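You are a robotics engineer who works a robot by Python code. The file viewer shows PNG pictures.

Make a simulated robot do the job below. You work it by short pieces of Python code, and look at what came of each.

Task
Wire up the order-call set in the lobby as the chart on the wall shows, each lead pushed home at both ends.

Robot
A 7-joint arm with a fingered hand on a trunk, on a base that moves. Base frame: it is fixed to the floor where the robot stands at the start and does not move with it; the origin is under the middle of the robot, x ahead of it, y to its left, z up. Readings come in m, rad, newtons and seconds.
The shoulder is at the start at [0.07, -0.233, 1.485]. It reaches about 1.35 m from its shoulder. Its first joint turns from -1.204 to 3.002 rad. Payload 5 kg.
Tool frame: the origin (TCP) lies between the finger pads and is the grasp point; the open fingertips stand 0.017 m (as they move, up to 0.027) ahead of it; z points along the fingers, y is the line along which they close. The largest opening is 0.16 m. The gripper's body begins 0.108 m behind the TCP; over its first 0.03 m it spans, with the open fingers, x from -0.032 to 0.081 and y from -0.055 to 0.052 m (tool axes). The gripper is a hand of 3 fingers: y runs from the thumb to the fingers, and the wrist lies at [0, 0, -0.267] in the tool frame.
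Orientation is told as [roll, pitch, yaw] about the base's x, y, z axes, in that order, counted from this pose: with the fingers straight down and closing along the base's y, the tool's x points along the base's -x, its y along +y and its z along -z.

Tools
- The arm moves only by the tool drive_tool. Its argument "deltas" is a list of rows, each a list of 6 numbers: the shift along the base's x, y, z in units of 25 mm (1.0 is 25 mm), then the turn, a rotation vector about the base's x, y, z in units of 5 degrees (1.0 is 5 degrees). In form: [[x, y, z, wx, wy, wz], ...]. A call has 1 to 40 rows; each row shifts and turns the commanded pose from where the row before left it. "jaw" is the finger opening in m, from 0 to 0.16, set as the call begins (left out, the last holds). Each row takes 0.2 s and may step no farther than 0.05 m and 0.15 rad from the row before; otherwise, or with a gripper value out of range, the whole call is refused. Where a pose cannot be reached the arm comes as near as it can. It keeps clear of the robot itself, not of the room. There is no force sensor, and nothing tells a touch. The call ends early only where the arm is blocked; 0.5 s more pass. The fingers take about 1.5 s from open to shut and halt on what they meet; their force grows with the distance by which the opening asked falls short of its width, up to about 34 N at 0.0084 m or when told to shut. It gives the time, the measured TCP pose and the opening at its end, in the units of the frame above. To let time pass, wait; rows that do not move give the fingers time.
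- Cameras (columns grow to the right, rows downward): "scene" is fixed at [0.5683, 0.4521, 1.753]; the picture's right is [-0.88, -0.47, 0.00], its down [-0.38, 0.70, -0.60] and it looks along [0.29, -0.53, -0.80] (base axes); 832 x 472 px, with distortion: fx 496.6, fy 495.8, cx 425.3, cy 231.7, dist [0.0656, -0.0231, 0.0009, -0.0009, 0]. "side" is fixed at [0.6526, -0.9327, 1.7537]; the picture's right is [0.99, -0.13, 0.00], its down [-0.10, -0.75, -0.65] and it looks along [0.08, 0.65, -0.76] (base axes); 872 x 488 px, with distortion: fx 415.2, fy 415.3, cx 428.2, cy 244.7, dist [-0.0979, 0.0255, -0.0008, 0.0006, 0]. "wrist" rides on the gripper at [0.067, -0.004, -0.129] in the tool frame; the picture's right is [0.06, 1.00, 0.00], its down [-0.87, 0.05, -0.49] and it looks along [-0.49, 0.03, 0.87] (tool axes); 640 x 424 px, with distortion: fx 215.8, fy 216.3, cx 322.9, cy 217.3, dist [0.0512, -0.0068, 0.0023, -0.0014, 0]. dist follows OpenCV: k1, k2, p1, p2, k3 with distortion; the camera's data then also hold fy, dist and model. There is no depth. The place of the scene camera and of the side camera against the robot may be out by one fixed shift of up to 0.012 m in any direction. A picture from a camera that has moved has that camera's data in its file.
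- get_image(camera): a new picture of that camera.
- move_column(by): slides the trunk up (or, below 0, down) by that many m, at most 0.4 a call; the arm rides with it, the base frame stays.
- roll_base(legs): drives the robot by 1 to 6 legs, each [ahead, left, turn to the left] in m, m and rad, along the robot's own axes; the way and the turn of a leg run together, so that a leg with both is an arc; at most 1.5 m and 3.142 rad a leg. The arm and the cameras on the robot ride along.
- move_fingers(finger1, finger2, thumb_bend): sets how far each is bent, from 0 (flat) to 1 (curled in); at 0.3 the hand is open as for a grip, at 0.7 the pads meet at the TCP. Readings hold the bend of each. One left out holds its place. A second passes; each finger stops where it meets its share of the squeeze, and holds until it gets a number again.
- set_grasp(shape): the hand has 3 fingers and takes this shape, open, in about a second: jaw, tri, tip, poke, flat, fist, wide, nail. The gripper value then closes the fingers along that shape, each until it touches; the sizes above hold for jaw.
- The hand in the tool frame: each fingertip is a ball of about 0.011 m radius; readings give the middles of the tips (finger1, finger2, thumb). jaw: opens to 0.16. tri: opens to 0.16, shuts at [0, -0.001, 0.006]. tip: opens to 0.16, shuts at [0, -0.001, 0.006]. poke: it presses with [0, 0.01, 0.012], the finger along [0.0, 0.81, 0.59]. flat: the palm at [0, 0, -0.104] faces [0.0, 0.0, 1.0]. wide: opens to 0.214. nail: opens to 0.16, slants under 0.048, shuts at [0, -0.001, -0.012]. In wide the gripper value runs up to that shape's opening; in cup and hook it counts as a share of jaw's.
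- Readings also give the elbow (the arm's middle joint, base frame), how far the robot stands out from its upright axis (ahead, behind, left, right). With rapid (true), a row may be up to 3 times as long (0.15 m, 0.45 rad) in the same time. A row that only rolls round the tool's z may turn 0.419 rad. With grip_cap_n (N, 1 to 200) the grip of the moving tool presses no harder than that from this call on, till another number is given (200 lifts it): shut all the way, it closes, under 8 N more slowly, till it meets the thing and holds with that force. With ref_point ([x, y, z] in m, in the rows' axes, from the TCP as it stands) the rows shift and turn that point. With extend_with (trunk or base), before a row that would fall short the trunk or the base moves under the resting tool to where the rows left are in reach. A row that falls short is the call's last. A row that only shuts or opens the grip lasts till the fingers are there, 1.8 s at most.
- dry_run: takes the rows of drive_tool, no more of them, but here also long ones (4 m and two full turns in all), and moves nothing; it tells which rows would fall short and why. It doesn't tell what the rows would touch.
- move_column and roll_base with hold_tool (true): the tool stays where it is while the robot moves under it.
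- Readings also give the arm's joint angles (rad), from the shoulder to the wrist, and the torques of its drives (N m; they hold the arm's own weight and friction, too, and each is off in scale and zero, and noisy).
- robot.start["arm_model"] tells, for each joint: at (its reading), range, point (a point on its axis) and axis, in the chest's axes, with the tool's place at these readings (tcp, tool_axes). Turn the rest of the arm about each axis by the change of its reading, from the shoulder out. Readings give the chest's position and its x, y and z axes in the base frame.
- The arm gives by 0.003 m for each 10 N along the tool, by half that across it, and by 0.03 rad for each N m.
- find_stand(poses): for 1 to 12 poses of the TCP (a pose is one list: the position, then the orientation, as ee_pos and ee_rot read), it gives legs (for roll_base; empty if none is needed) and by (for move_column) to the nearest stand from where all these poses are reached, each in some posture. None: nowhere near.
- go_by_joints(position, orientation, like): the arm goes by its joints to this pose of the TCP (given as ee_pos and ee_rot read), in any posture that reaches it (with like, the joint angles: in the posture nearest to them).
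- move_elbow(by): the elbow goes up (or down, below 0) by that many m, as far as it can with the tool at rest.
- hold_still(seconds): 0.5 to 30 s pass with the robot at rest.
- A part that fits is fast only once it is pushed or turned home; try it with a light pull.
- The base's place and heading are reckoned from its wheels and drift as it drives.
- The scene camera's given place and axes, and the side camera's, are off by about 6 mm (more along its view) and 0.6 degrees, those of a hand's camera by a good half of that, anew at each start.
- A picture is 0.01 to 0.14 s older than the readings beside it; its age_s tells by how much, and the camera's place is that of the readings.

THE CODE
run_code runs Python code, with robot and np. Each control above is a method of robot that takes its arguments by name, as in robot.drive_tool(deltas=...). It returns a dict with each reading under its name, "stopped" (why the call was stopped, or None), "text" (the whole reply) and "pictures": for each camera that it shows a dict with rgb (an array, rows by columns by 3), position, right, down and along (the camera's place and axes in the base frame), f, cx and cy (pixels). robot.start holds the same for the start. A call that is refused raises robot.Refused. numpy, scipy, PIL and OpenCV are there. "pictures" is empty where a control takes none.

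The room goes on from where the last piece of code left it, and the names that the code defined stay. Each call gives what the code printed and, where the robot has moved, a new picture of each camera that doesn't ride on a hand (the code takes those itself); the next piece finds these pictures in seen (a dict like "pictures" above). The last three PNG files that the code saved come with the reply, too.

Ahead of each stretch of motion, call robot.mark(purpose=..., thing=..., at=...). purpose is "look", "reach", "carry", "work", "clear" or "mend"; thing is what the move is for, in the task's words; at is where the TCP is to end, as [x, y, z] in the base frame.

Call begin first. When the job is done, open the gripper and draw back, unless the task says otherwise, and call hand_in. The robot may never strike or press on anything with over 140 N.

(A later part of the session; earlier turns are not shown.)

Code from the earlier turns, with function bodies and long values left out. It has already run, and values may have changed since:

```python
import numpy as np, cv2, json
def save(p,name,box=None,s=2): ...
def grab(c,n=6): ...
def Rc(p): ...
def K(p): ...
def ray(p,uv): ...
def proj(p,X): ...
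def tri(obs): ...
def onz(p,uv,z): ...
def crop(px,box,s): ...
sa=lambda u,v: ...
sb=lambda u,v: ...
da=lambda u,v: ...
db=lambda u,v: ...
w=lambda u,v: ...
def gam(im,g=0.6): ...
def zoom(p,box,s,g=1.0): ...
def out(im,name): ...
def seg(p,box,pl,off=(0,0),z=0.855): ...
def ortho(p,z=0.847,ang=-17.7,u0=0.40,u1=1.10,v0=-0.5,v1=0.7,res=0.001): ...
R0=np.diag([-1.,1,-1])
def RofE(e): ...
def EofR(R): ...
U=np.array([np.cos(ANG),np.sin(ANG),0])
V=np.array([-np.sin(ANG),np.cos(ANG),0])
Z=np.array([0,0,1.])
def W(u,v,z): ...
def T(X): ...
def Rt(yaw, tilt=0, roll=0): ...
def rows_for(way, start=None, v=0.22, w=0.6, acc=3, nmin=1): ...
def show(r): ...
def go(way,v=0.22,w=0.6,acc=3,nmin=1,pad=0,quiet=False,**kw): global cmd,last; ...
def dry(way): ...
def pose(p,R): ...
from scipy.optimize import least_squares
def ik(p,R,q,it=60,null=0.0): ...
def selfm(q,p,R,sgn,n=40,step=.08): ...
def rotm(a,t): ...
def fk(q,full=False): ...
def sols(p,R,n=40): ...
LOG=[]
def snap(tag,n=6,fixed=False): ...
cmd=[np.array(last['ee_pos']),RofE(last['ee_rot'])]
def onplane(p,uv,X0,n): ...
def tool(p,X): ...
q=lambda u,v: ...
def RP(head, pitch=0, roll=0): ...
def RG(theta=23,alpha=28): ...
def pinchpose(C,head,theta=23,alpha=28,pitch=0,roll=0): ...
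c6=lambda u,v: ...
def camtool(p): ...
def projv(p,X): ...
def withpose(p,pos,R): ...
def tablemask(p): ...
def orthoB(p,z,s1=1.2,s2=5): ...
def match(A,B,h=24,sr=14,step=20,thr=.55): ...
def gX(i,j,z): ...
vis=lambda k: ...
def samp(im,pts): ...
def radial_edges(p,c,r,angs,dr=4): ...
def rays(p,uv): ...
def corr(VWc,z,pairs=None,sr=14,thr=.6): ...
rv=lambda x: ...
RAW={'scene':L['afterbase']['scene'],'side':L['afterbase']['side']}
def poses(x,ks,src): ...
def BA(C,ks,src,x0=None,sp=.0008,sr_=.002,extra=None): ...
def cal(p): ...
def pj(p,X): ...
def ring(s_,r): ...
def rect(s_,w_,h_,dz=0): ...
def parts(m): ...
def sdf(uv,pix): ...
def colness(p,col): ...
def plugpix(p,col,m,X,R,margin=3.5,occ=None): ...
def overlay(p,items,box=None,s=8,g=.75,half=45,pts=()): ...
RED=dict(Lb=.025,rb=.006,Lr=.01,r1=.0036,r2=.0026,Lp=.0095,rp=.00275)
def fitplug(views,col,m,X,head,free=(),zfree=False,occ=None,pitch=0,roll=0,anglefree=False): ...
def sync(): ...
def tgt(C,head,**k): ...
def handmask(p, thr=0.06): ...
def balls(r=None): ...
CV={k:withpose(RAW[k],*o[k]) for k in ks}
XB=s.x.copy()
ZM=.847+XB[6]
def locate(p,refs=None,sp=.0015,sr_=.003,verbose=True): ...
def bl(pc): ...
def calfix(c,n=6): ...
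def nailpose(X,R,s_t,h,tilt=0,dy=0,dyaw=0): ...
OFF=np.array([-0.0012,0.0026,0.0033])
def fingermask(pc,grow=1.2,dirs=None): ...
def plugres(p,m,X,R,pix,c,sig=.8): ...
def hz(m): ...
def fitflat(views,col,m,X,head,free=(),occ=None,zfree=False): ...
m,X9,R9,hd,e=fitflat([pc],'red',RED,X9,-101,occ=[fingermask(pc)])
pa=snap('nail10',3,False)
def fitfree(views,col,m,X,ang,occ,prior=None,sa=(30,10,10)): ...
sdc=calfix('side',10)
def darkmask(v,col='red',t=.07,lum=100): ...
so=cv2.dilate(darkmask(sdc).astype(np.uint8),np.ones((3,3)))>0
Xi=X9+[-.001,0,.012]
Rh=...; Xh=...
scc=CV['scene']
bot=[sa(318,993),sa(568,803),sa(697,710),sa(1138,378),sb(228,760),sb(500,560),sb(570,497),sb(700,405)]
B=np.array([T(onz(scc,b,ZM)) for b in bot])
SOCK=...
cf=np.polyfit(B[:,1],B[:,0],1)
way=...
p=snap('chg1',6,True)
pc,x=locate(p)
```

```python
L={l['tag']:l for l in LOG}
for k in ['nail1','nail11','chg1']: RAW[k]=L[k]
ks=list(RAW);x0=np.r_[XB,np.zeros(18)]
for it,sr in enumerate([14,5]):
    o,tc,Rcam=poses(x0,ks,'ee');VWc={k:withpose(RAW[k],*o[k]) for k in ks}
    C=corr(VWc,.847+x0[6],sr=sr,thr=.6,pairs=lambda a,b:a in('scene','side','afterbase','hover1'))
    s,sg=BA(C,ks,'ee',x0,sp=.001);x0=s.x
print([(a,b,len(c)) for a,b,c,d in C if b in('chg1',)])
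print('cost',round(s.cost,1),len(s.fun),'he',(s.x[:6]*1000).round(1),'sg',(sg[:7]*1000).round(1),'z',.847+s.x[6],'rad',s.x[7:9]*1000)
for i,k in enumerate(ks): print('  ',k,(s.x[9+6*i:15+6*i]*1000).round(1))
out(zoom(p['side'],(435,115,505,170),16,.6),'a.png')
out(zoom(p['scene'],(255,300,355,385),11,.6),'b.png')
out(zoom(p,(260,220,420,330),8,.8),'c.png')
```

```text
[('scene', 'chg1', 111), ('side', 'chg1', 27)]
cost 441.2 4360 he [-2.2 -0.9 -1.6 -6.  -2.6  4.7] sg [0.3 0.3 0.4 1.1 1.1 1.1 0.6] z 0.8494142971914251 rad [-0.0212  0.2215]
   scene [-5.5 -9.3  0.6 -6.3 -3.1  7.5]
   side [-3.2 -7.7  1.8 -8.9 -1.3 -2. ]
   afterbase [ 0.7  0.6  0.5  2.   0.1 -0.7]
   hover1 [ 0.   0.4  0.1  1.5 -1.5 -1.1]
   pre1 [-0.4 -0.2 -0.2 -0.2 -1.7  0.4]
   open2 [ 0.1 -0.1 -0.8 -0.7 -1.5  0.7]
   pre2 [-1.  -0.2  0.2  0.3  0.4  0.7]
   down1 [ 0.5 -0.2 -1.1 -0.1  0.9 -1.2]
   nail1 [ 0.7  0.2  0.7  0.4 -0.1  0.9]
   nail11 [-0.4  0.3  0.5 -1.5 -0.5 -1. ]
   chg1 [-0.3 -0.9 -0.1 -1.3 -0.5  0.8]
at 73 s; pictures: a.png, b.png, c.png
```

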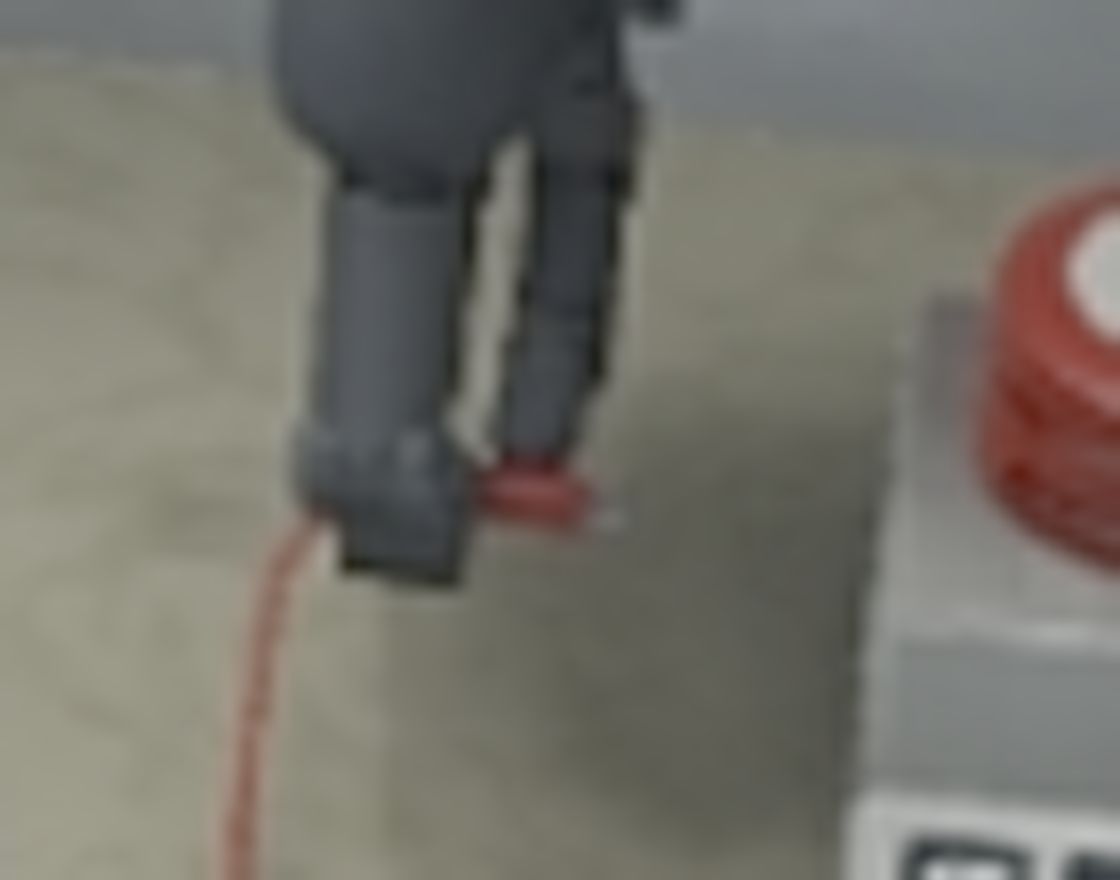

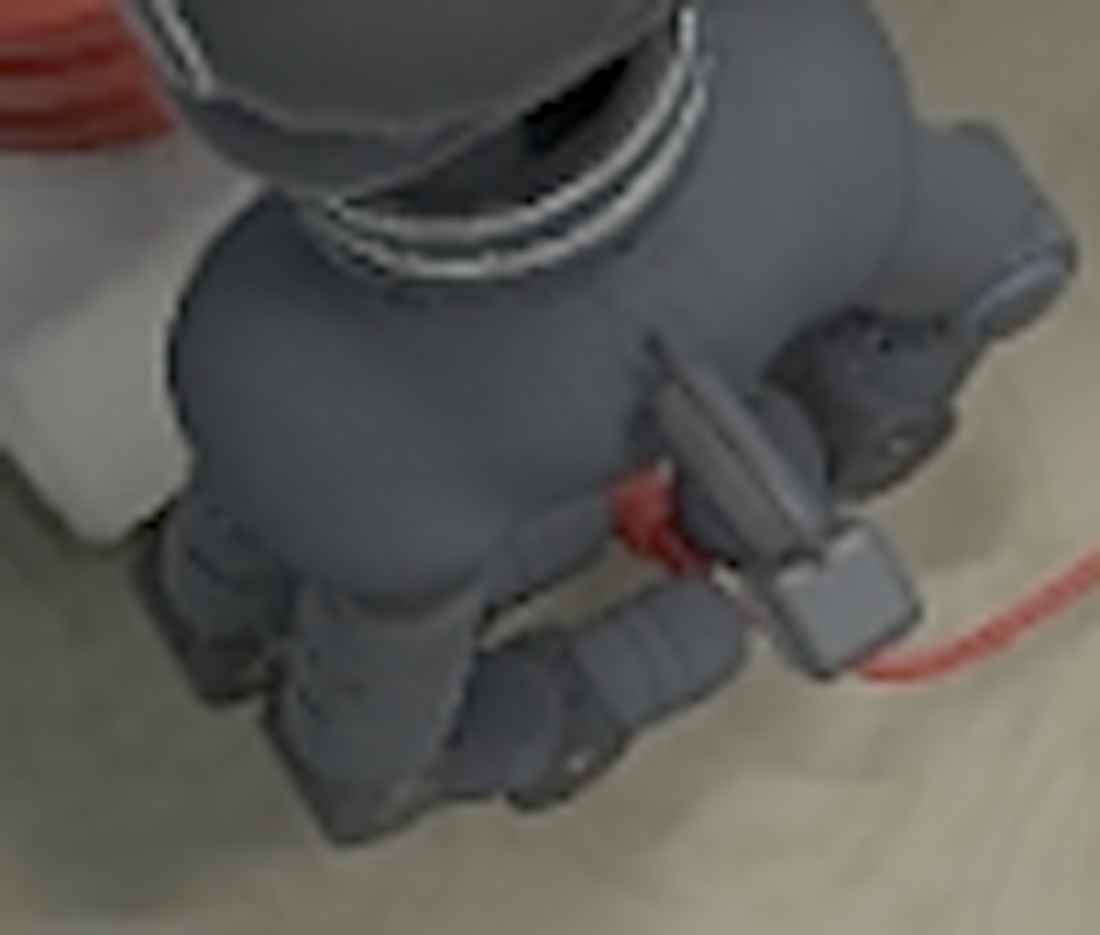

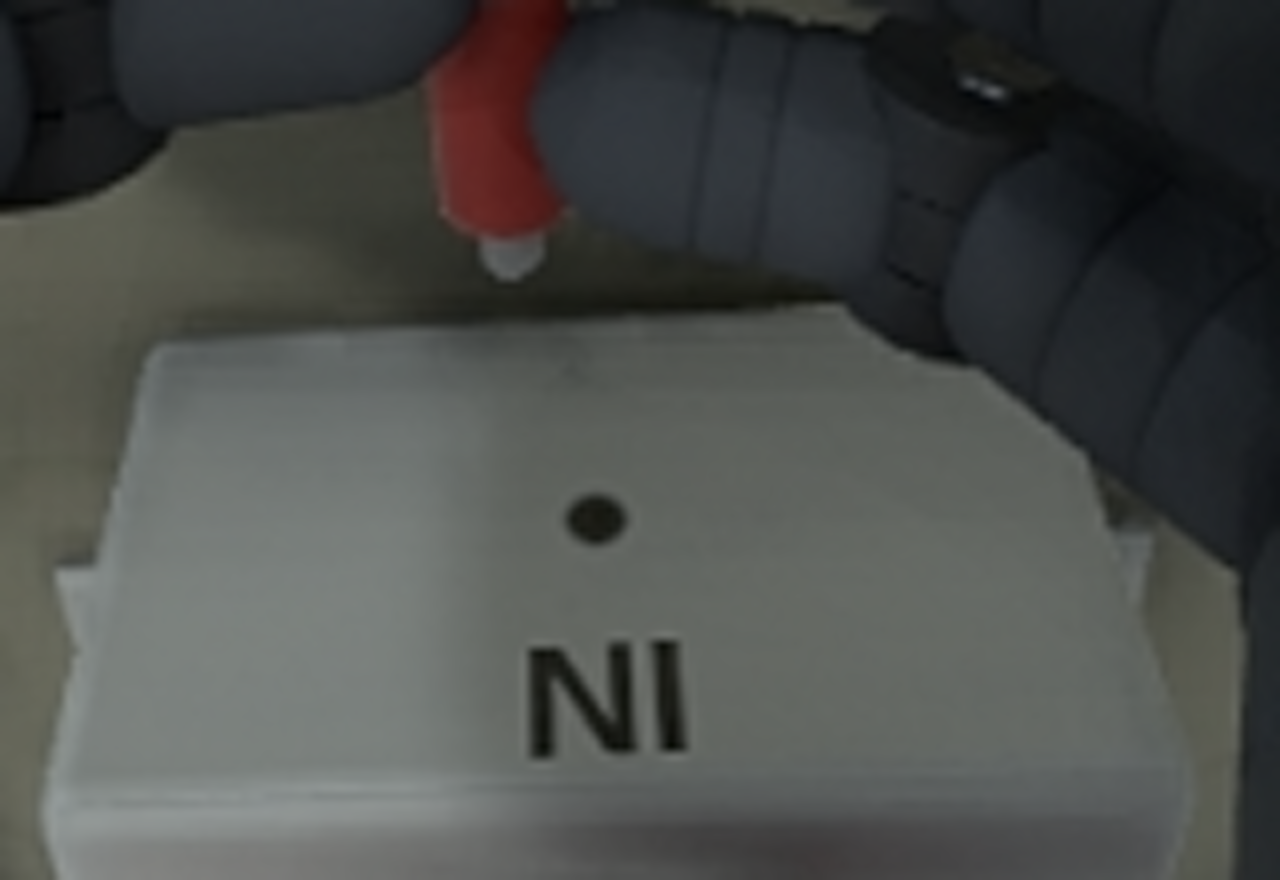

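```python
XB=s.x.copy();o,TCAM,RCAM=poses(XB,ks,'ee');ZM=.847+XB[6];ZT=ZM
CV={k:withpose(RAW[k],*o[k]) for k in ks}
REF={k:orthoB(CV[k],ZM) for k in ['scene','side','afterbase','hover1']}
pc,x=locate(p)
def blob(p,uv,r=7):
    g=p['f32'].mean(2);x0,y0=int(round(uv[0])),int(round(uv[1]));a=g[y0-r:y0+r+1,x0-r:x0+r+1]
    yy,xx=np.mgrid[-r:r+1,-r:r+1];b=np.maximum(abs(xx),abs(yy))>=r-1
    A=np.c_[np.ones(b.sum()),xx[b],yy[b]];co=np.linalg.lstsq(A,a[b],rcond=None)[0];bg=co[0]+co[1]*xx+co[2]*yy
    d=1-a/bg;d=np.clip(d/np.sort(d.ravel())[-3:].mean(),0,1);d[d<.12]=0
    return np.array([x0+(d*xx).sum()/d.sum(),y0+(d*yy).sum()/d.sum()]),d.sum()
c8=lambda u,v:np.array(crop((u,v),(260,220),8))
us,ar=blob(pc,c8(596,519));us2,_=blob(CV['scene'],SOCK['charger'],3)
Xs,res=tri([(pc,us),(CV['scene'],us2)]);print('socket',T(Xs),res,us,ar)
def edge_line(p,a,b,n=20,half=3,sign=1,ch=None):
    a=np.array(a,float);b=np.array(b,float);d=(b-a)/np.linalg.norm(b-a);nn=np.array([-d[1],d[0]]);g=p['f32'].mean(2) if ch is None else ch;o=[]
    for t in np.linspace(0,1,n):
        c=a+(b-a)*t;rr=np.arange(-half,half,.05);gr=sign*np.gradient(samp(g,c+rr[:,None]*nn));o.append(c+rr[gr.argmax()]*nn)
    return np.array(o)
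e1=edge_line(pc,c8(190,342),c8(820,305));B1=np.array([T(onz(pc,q_,ZM)) for q_ in e1])
e2=edge_line(pc,w(10,556),w(250,542));B2=np.array([T(onz(pc,q_,ZM)) for q_ in e2])
for B_ in(B1,B2):print(B_[[0,-1]],np.degrees(np.polyfit(B_[:,1],B_[:,0],1)[0]))
print('on plane',T(onplane(pc,us,W(B1[:,0].mean(),0,0),U)))
B=np.array([T(onz(CV['scene'],b,ZM)) for b in bot]);print(B[:,0])
# plug on table just before the lift
l10=locate(L['nail10'])[0]
c7=lambda u,v:np.array(crop((u,v),(275,150),7))
sh=onz(l10,c7(335,487),ZM+.0114);fr=onz(l10,c7(348,714),ZM+.0114)
print('shoulder top',tool(l10,sh)*1000,'front top',tool(l10,fr)*1000,np.linalg.norm(fr-sh))
```

```text
chg1 298 corr [-0.4 -0.9 -0.1 -1.3 -1.   0.8] sg [0.1 0.1 0.1 0.6 1.5 0.4] rms 0.17 true-cmd [-0.4  2.8  2.7]
socket [0.909  0.4792 0.8848] [array([-0.,  0.]), array([-0.,  0.])] [334.0328 284.4826] 34.55924844866851
[[0.9135 0.4247 0.8494]
 [0.9108 0.5109 0.8494]] -1.1778210520928978
[[0.9153 0.1267 0.8494]
 [0.9141 0.2522 0.8494]] -0.3294611683916395
on plane [0.9123 0.4793 0.8822]
[0.9129 0.914  0.9127 0.9135 0.9138 0.9122 0.9172 0.9147]
nail10 327 corr [-1.1  0.4  0.4 -2.2 -1.3 -0.4] sg [0.1 0.1 0.1 1.9 1.1 0.5] rms 0.17 true-cmd [-1.2  2.4  2.2]
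shoulder top [ -4.1007  -0.5921 -11.253 ] front top [-29.9192   2.1336 -11.2862] 0.025962009397791738
at 73 s; pictures: none, as the robot has not moved
```

```python
sdd=CV['side'];print(T(sdd['position']))
im=zoom(sdd,(455,120,525,390),4,.8)
for nm,v0,v1,zt in [('chg',.43,.52,.92),('key',.11,.34,.928),('scr',-.14,.03,1.034),('chime',-.305,-.22,1.002)]:
    a=pj(sdd,W(.911,v0,zt));b=pj(sdd,W(.911,v1,zt))
    e=edge_line(sdd,a,b,n=24,half=2.5,sign=1,ch=sdd['f32'][...,2]);X_=np.array([T(onz(sdd,q_,zt)) for q_ in e])
    print(nm,X_[:,0].mean().round(4),X_[:,0].std().round(4),np.degrees(np.polyfit(X_[:,1],X_[:,0],1)[0]).round(2))
    for q_ in e: cv2.circle(im,tuple(int(a) for a in (q_-[455,120]+.5)*4),1,(255,0,0),-1)
out(im,'a.png')
import matplotlib;matplotlib.use('Agg');import matplotlib.pyplot as plt
fig,ax=plt.subplots(4,1,figsize=(11,11))
for a,(k,x1,x2) in zip(ax,[('nail7',None,None),('nail10',322,325),('nail11',322,324),('chg1',322,323.5)]):
    l=L[k]
    if x1 is None:
        l7=locate(l)[0];m,X9_,R9_,hd,e=fitflat([l7],'red',RED,X9,-101,occ=[fingermask(l7)])
        pts=pj(l7,[X9_+R9_@[-.0248,0,.0057],X9_+R9_@[0,0,.0057],X9_+R9_@[.0093,0,.00275]]);print(pts,tool(l7,X9_)*1000)
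        x1,x2=pts[0][0],pts[1][0]
        for q_ in pts:a.axvline(q_[1],c='k')
    rows=np.arange(208,262,.1);cols=x1+(x2-x1)*(rows-219)/32
    pr=np.mean([samp(l['f32'],np.c_[cols+d,rows]) for d in(-1,0,1)],0)
    for c_,cc in enumerate('rgb'):a.plot(rows,pr[:,c_],cc)
    a.set_title(k);a.set_xticks(range(208,262,2));a.grid()
plt.tight_layout();plt.savefig('b.png',dpi=100)
```

```text
[ 0.9045 -0.6984  1.7555]
chg 0.9084 0.0005 0.09
key 0.9099 0.0006 -0.16
scr 0.9112 0.0014 -0.65
chime 0.9116 0.0005 0.55
Traceback (most recent call last):
  File "code57", line 10, in <module>
    import matplotlib;matplotlib.use('Agg');import matplotlib.pyplot as plt
    ^^^^^^^^^^^^^^^^^
ModuleNotFoundError: No module named 'matplotlib'
at 73 s; pictures: a.png
```

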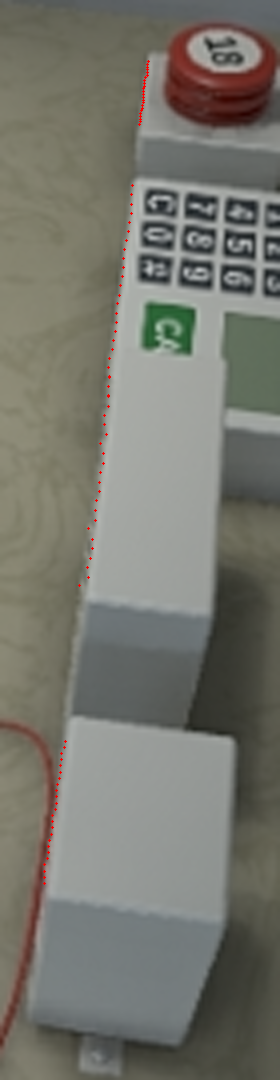

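```python
def plotprof(items,name):
    H=240;img=np.full((H*len(items),1150,3),255,np.uint8)
    for i,(title,xs,pr,marks) in enumerate(items):
        X=lambda r:(30+(np.asarray(r)-xs[0])/(xs[-1]-xs[0])*1100)
        for r in range(int(np.ceil(xs[0])),int(xs[-1])+1):
            if r%2==0:
                cv2.line(img,(int(X(r)),i*H),(int(X(r)),i*H+H-20),(220,220,220),1);cv2.putText(img,str(r),(int(X(r))-12,i*H+H-6),0,.38,(0,0,0),1)
        for c_,cc in enumerate([(255,0,0),(0,150,0),(0,0,255)]):
            cv2.polylines(img,[np.c_[X(xs),i*H+H-20-pr[:,c_]/pr.max()*(H-30)].astype(np.int32)],False,cc,1,cv2.LINE_AA)
        for m_ in marks: cv2.line(img,(int(X(m_)),i*H),(int(X(m_)),i*H+H-20),(0,0,0),1)
        cv2.putText(img,title,(35,i*H+15),0,.5,(0,0,0),1)
    out(img,name)
it_=[]
for k,x1,x2 in [('nail7',None,None),('nail10',322,325),('nail11',322,324),('chg1',322,323.5)]:
    l=L[k];mk=[]
    if x1 is None:
        l7=locate(l)[0];m,X9_,R9_,hd,e=fitflat([l7],'red',RED,X9,-101,occ=[fingermask(l7)])
        pts=pj(l7,[X9_+R9_@[-.0248,0,.0057],X9_+R9_@[0,0,.0057],X9_+R9_@[.0093,0,.00275]]);print(pts,tool(l7,X9_)*1000)
        x1,x2=pts[0][0],pts[1][0];mk=pts[:,1]
    rows=np.arange(208,262,.1);cols=x1+(x2-x1)*(rows-219)/32
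    it_.append((k,rows,np.mean([samp(l['f32'],np.c_[cols+d,rows]) for d in(-1,0,1)],0),mk))
plotprof(it_,'a.png')
```

```text
nail7 272 corr [-0.  -0.5 -0.6 -2.3 -1.1  0.3] sg [0.1 0.1 0.1 2.1 1.1 0.5] rms 0.17 true-cmd [-1.3  2.1  2. ]
[[322.6893 218.5084]
 [320.0399 249.6851]
 [319.2139 257.3939]] [-28.3545  -0.8765  -5.7059]
at 73 s; pictures: a.png
```

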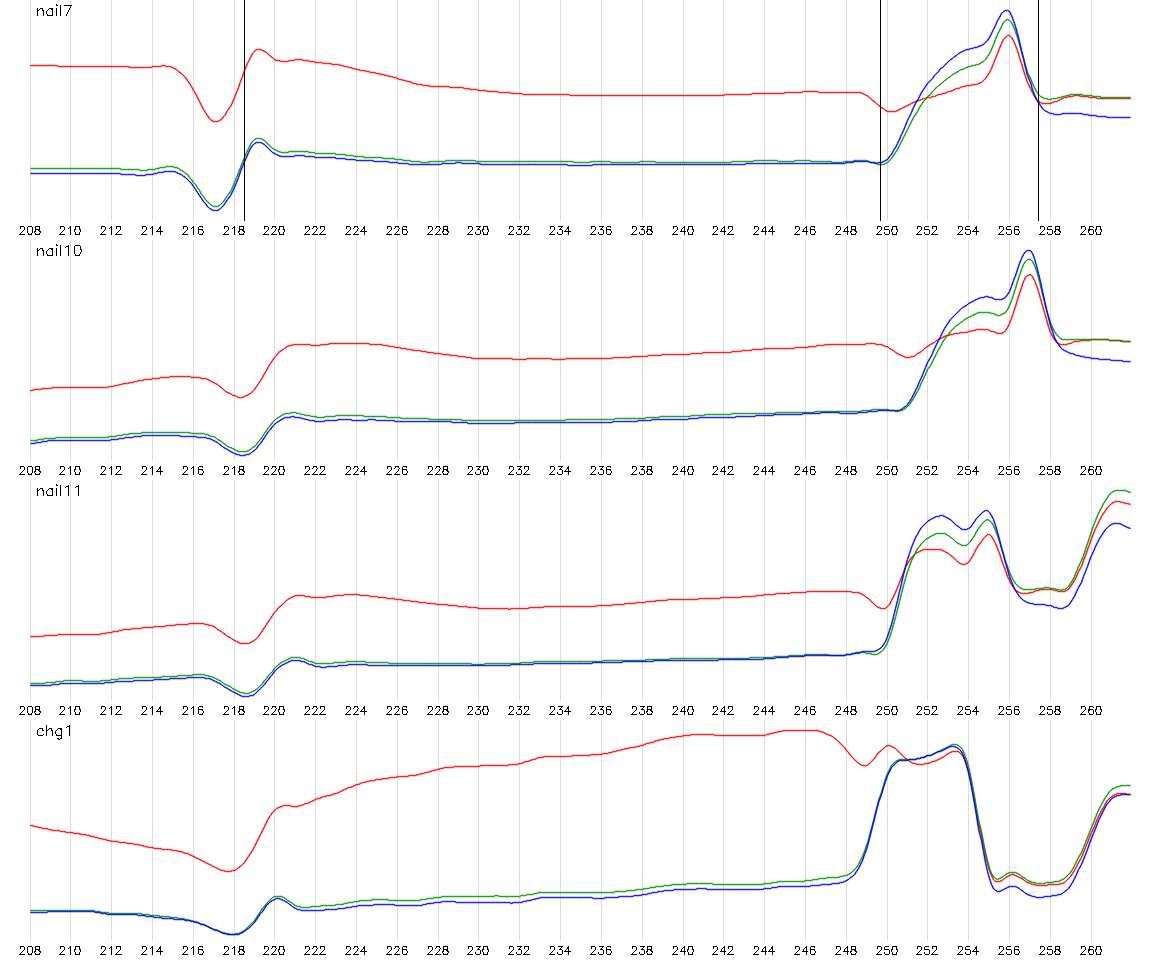

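```python
def toolcam(p): return withpose(p,TCAM,RCAM)
TC_=toolcam(p)
def inhand(x): # x: f,y,z (mm, body front centre), yaw toward fingers (deg), pitch down (deg) -> tool frame
    R=R0@RP(x[3],-x[4]);return np.array([-x[0],x[1],x[2]])/1000,R
def feats(x,m=None):
    m=m or RED;X,R=inhand(x);h=hz(m);hp=m['rp'] if 'rp' in m else m['hp']/2
    return pj(TC_,[X+R@[-m['Lb'],0,h],X+R@[0,0,h],X+R@[m['Lp'],0,hp]])
x7=np.array([28.35,-0.88,-5.7,-1.3,0]);print(feats(x7))
off_r=np.array([218.2,250.2,256.7])-feats(x7)[:,1];print(off_r)
eL=edge_line(p,c8(431,85),c8(440,195),n=8,half=2,ch=p['f32'][...,0],sign=-1);print(eL)
def sil(x,s_,side,r):
    X,R=inhand(x);c=X+R[:,0]*s_;n=np.cross(R[:,0],c-TCAM);n/=np.linalg.norm(n);n*=np.sign(n[1])*side
    return pj(TC_,c+n*r)
def solve(rows,pincol,pinrow,eL,f0,sf=.5,x0=None):
    def f(x):
        r=list((feats(x)[:,1]+off_r-rows)/.2)
        a,b=sil(x,0,1,0),sil(x,RED['Lp'],1,0);r.append((a[0]+(b[0]-a[0])*(pinrow-a[1])/(b[1]-a[1])-pincol)/.15)
        a,b=sil(x,-.02,-1,RED['rb']),sil(x,0,-1,RED['rb']);r+=list((a[0]+(b[0]-a[0])*(eL[:,1]-a[1])/(b[1]-a[1])-eL[:,0])/.4)
        r.append((x[0]-f0)/sf);return np.array(r)
    r=least_squares(f,x7 if x0 is None else x0);return r.x,r.fun
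xh,fun=solve(np.array([219.1,248.9,254.5]),323.5,251.5,eL,29.0);print(xh,fun.round(1))
Xt,Rtl=inhand(xh);print('tip',(Xt+Rtl[:,0]*RED['Lp'])*1000)
Xw=pc['ee']+pc['R']@Xt;Rw=pc['R']@Rtl;print('world dir',T(Rw[:,0]),T(Xw))
sdc=withpose(p['side'],CV['side']['position'],Rc(CV['side']))
out(np.hstack([overlay(pc,[(RED,Xw,Rw)],half=32,s=10,g=.6),overlay(sdc,[(RED,Xw,Rw)],half=16,s=20,g=.6)]),'a.png')
```

```text
[[322.9095 218.5376]
 [320.056  249.6817]
 [319.1524 257.375 ]]
[-0.3376  0.5183 -0.675 ]
[[312.391  230.2731]
 [313.0002 232.2007]
 [313.3104 234.1528]
 [313.4711 236.1171]
 [313.4824 238.0936]
 [313.5932 240.0619]
 [314.1526 241.9936]
 [314.413  243.9497]]
[28.9882  0.7654 -2.8648  8.7607  4.1976] [-0.1  0.2 -0.1 -0.3  0.2 -0.6 -0.6 -0.3  0.5  0.9  0.3  0.4 -0. ]
tip [-38.1551   2.178   -2.1841]
world dir [0.9992 0.0402 0.0071] [0.8443 0.472  0.8996]
at 73 s; pictures: a.png
```

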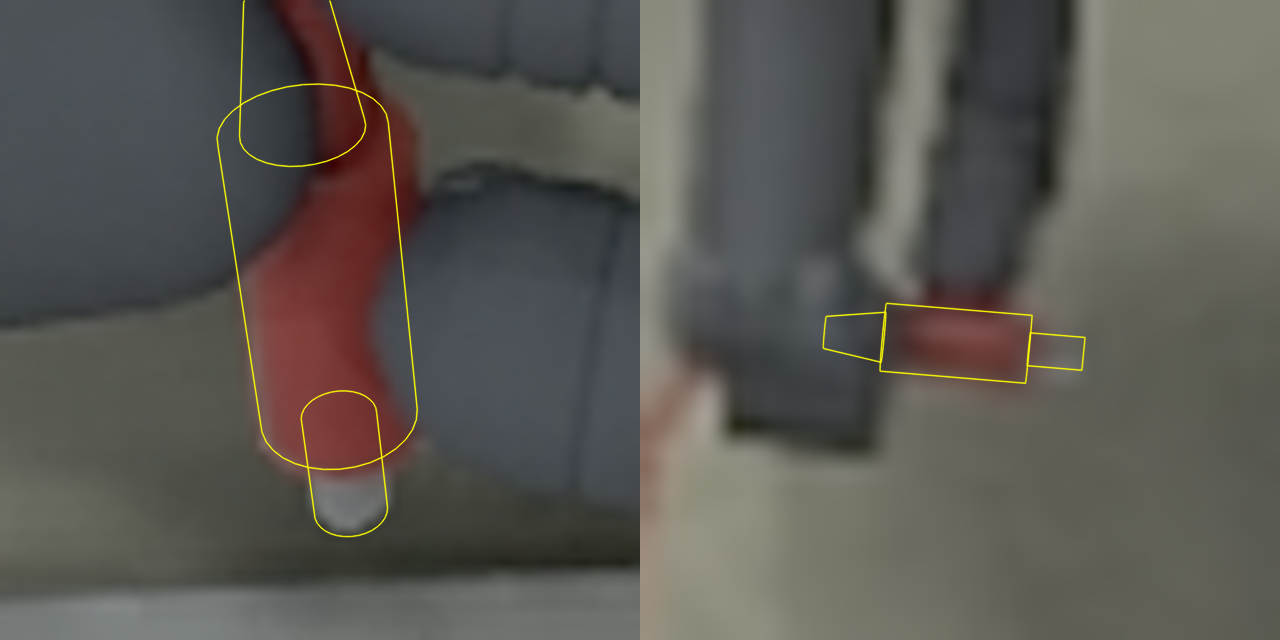

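```python
xh=np.array([29.0,1.2,-2.9,4.9,4.2])
HF=-17.45;NF=np.array([np.cos(np.radians(HF)),np.sin(np.radians(HF)),0]);LF=np.cross(Z,NF)
def faceu(v): return .9107-.0043*v
S_chg=onplane(pc,us,W(faceu(.479),0.479,0),NF);print(T(S_chg))
def tipt(x,m): X,R=inhand(x);return X+R[:,0]*m['Lp']
def handfor(pc,x,m,S,gap,dyaw=0,dpitch=0,droll=0):
    # commanded pose that puts the tip 'gap' before S, correcting by what the picture pc shows of the last command
    X,R=inhand(x);Rw=RP(HF+dyaw,dpitch,droll)@R.T
    dR=pc['cmd'][1]@pc['R'].T;dP=pc['cmd'][0]-pc['ee']
    return (S-NF*gap-Rw@tipt(x,m)+dP,dR@Rw)
t_=handfor(pc,xh,RED,S_chg,.004);print(T(t_[0]-cmd[0]),np.degrees(EofR(t_[1])))
go([t_],v=.06,acc=3)
p=snap('chg2',4,True);pc,x=locate(p)
Xt,Rtl=inhand(xh);Xw=pc['ee']+pc['R']@Xt;Rw=pc['R']@Rtl
def sockring(S,r): return [S+r*(np.cos(a)*LF+np.sin(a)*Z) for a in np.linspace(0,6.283,13)[:-1]]
sdc=withpose(p['side'],CV['side']['position'],Rc(CV['side']))
out(overlay(pc,[(RED,Xw,Rw)],box=(295,210,355,275),s=16,g=.8,pts=sockring(S_chg,.0035)),'a.png')
out(overlay(sdc,[(RED,Xw,Rw)],half=20,s=20,g=.6),'b.png')
```

```text
[0.9086 0.4793 0.8851]
[ 0.0509  0.0059 -0.0143] [  0.3917  -4.5179 -22.2323]
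t 74.5 stop None pos [0.9717 0.1934 0.8779] uvz [0.8669 0.4797 0.8779] rot [  0.69  -4.35 -22.46] 
  err mm(uvz) [-1.   1.9  0.5] deg [ 0.33  0.04 -0.2 ] gap 0.0 bend [0.76, 0.73, 0.6] 
  tips [[0.0155, 0.0048, -0.0115], [-0.0152, 0.0118, -0.0108], [0.0, -0.0146, -0.0131]] 
  q [1.41, 0.386, -1.836, 1.429, -1.206, -0.183, 1.433] tau [59.32, 1.04, 13.97, 0.1, -0.09, -0.36, -0.23]
chg2 240 corr [-1.   0.5  1.6 -2.6 -1.9 -0.3] sg [0.1 0.1 0.1 1.  1.9 0.6] rms 0.15 true-cmd [-1.3  2.6  2.1]
at 75 s; pictures: scene, side, a.png, b.png
```

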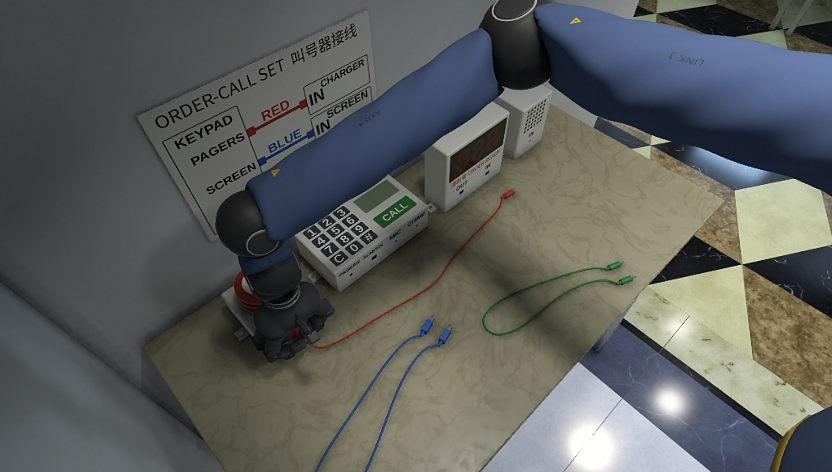

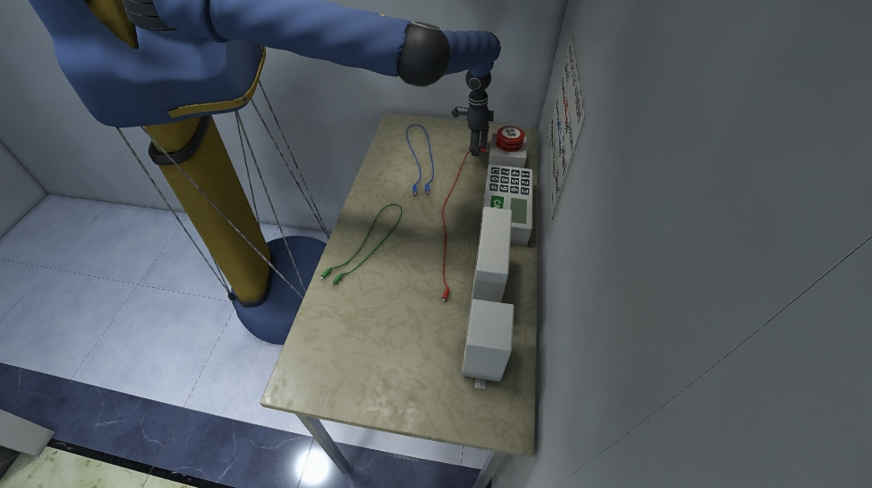

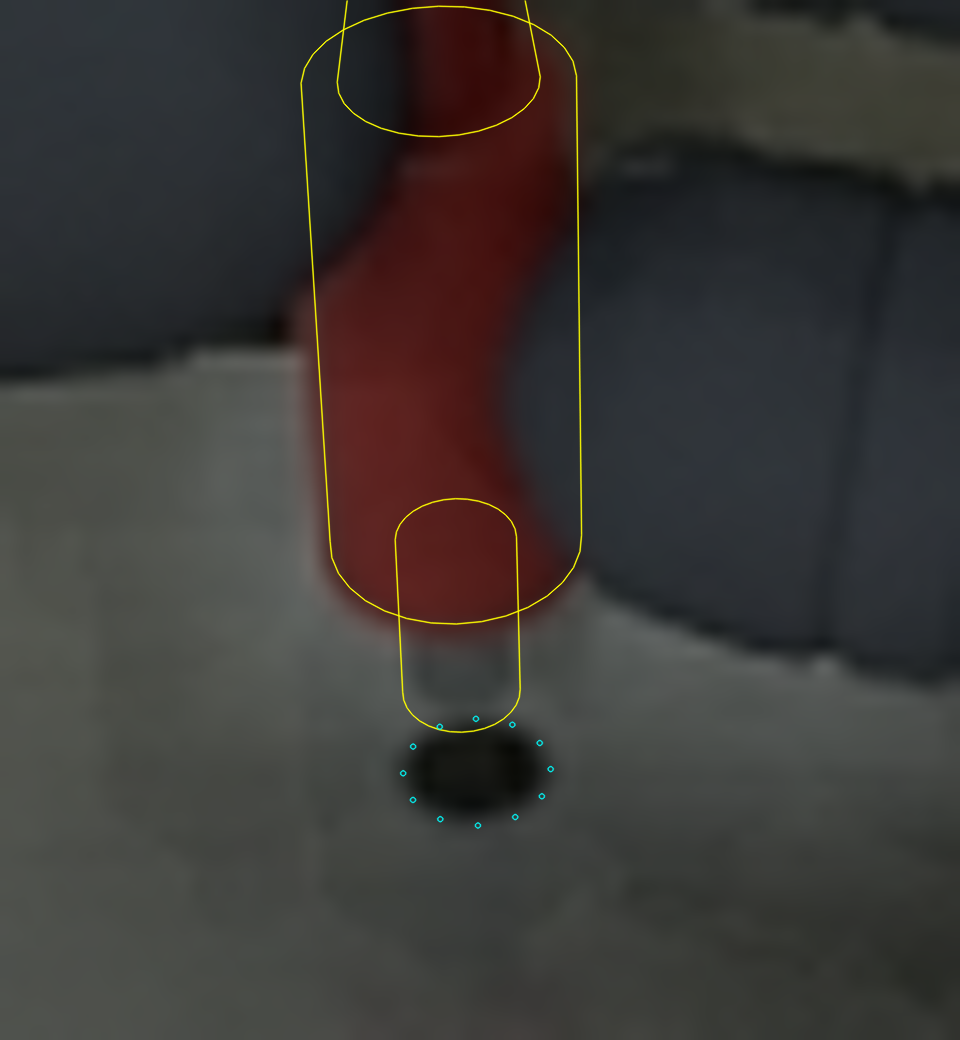

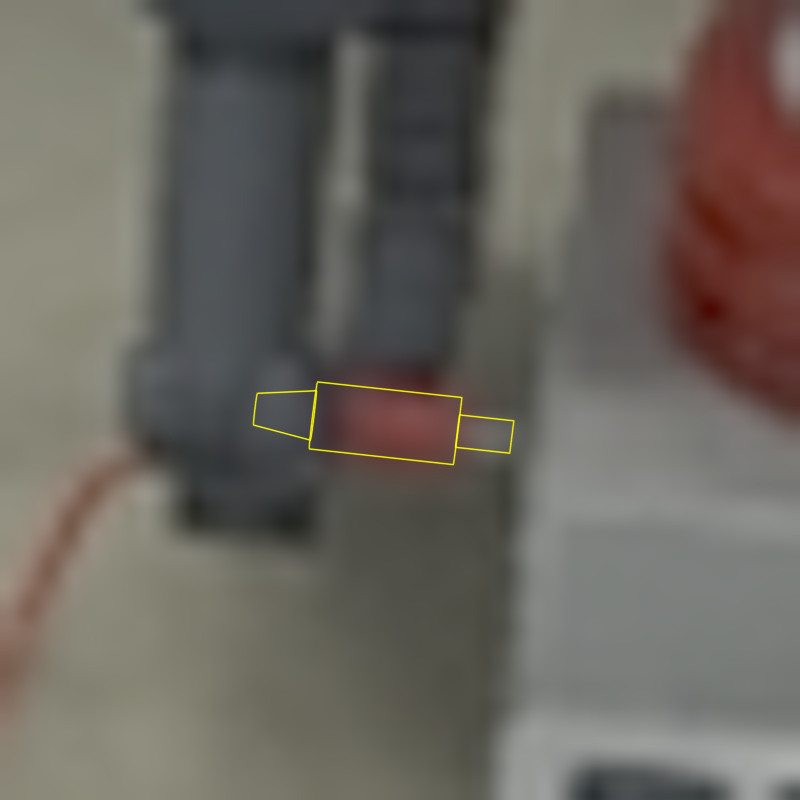

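```python
def F(X): return np.array([X@NF,X@LF,X[2]])
us,ar=blob(pc,crop((471,769),(295,210),16),6);print(us,ar)
S2=onplane(pc,us,S_chg,NF);print('socket now',T(S2))
xh[1]-=0.15
tipw=pc['ee']+pc['R']@tipt(xh,RED);print('tip - socket (n,l,z) mm',F(tipw-S2)*1000,'dir',F(pc['R']@inhand(xh)[1][:,0]))
robot.mark(purpose='work',thing='red plug into the charger IN',at=[float(a) for a in pc['ee']+NF*.0135])
d=S2-tipw;d-=NF*(d@NF)
go([(cmd[0]+d+NF*.002,cmd[1]),(cmd[0]+d+NF*.0075,cmd[1])],v=.01,acc=1)
p=snap('chg3',4,True);pc,x=locate(p)
def view_in(p,pc,x,m,S,r=.0033,box=(295,210,355,275),s=16,g=.7):
    Xt,Rtl=inhand(x);Xw=pc['ee']+pc['R']@Xt;Rw=pc['R']@Rtl
    print('tip - socket (n,l,z) mm',(F(Xw+Rw[:,0]*m['Lp']-S)*1000).round(2))
    out(overlay(pc,[(m,Xw,Rw)],box=box,s=s,g=g,pts=sockring(S,r)),'a.png')
    if 'side' in p:
        sdc=withpose(p['side'],CV['side']['position'],Rc(CV['side']));out(overlay(sdc,[(m,Xw,Rw)],half=20,s=20,g=.6),'b.png')
view_in(p,pc,xh,RED,S2)
```

```text
[324.1349 257.4489] 42.70703431319161
socket now [0.9086 0.4791 0.8848]
tip - socket (n,l,z) mm [-4.8344 -0.6137 -0.1333] dir [ 1.     -0.0016  0.006 ]
t 75.7 stop None pos [0.9781 0.194  0.8801] uvz [0.8728 0.4822 0.8801] rot [  0.46  -4.64 -22.52] 
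  err mm(uvz) [-2.5  3.7  2.6] deg [ 0.01 -0.14 -0.28] gap 0.0 bend [0.76, 0.73, 0.6] 
  tips [[0.0155, 0.0048, -0.0115], [-0.0152, 0.0118, -0.0108], [0.0, -0.0146, -0.0131]] 
  q [1.419, 0.379, -1.852, 1.412, -1.196, -0.171, 1.426] tau [60.9, 2.08, 14.12, -3.12, 0.48, -1.53, -0.28]
chg3 257 corr [-1.2 -1.7  0.   1.7 -1.4  1. ] sg [0.1 0.1 0.1 1.1 1.9 0.6] rms 0.16 true-cmd [-2.5  2.6  2.6]
tip - socket (n,l,z) mm [ 1.51 -0.28  0.64]
at 76 s; pictures: scene, side, a.png, b.png
```

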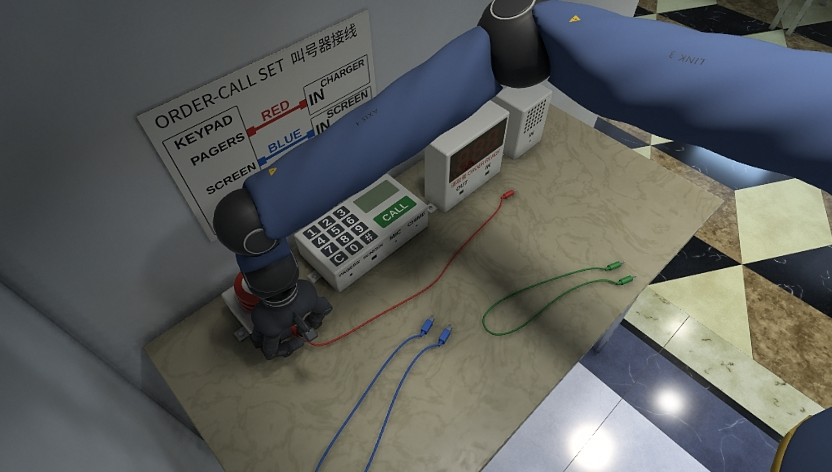

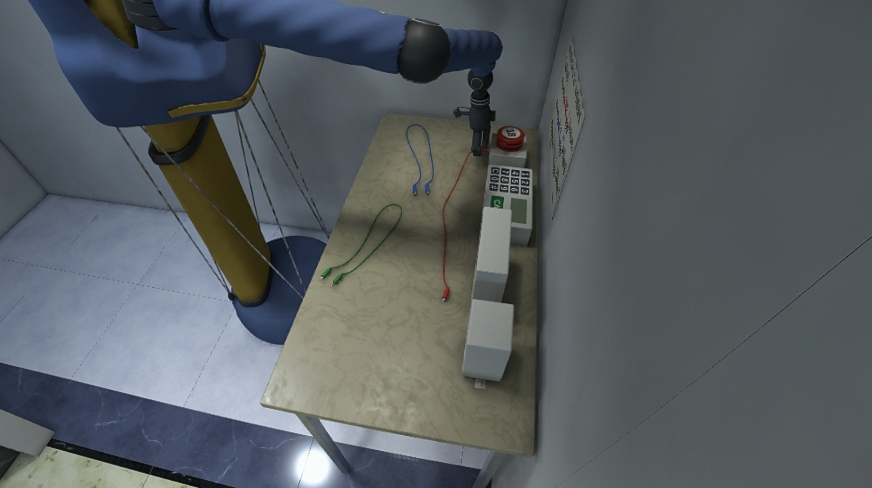

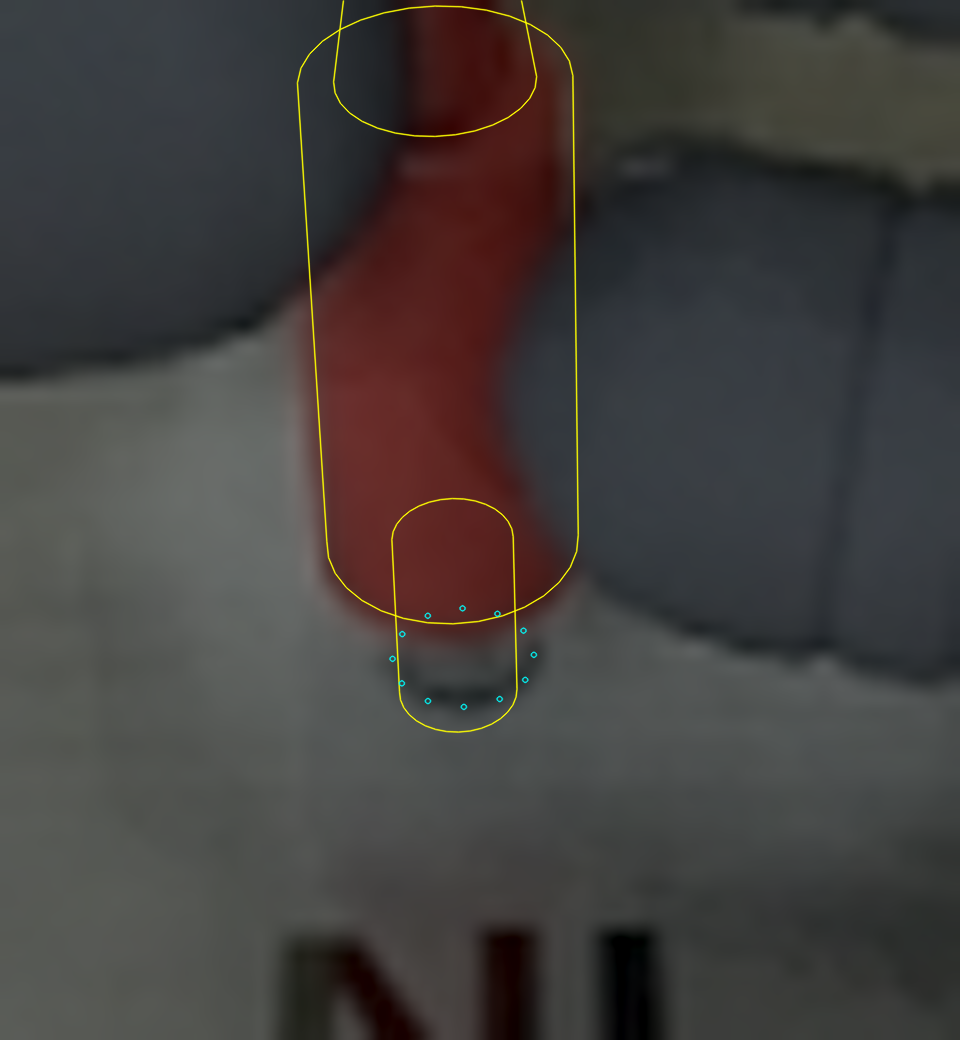

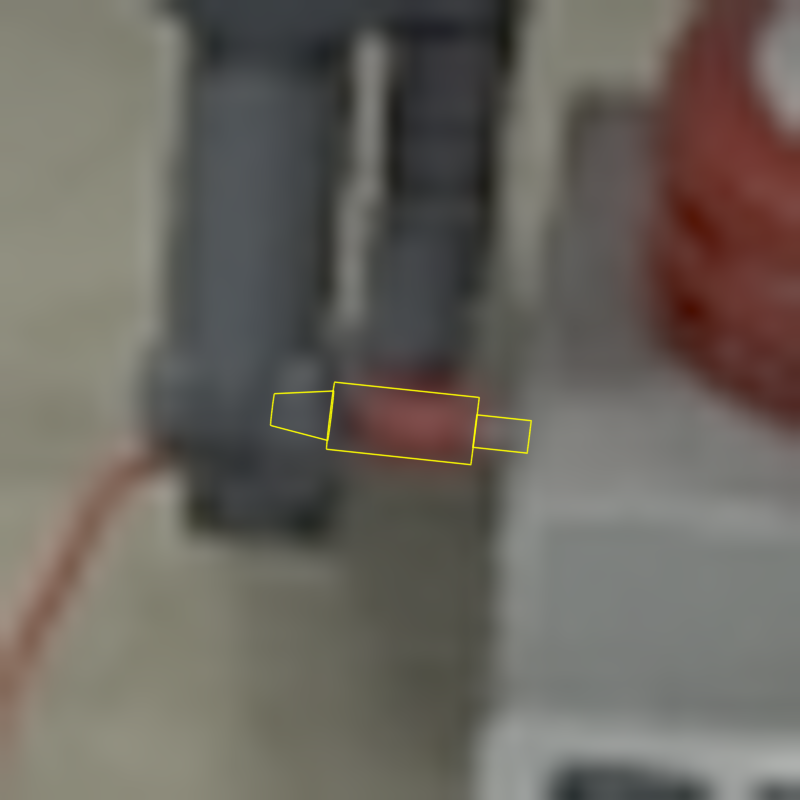

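```python
go([(cmd[0]+NF*.003,cmd[1])],v=.008,acc=1)
p=snap('chg4',4,True);pc,x=locate(p)
view_in(p,pc,xh,RED,S2)
```

```text
t 76.2 stop None pos [0.9786 0.1925 0.8799] uvz [0.8737 0.4809 0.8799] rot [  0.46  -4.64 -22.52] 
  err mm(uvz) [-4.6  2.5  2.4] deg [ 0.01 -0.14 -0.28] gap 0.0 bend [0.76, 0.73, 0.6] 
  tips [[0.0155, 0.0048, -0.0115], [-0.0152, 0.0118, -0.0108], [0.0, -0.0146, -0.0131]] 
  q [1.419, 0.377, -1.852, 1.408, -1.196, -0.169, 1.421] tau [63.35, 3.14, 14.48, -4.72, 0.8, -2.25, -0.28]
chg4 257 corr [-0.3 -0.6  0.4  1.6 -1.1  1.7] sg [0.1 0.1 0.1 1.  1.8 0.6] rms 0.16 true-cmd [-3.9  3.1  2.7]
tip - socket (n,l,z) mm [ 2.98 -0.22  0.78]
at 76 s; pictures: scene, side, a.png, b.png
```

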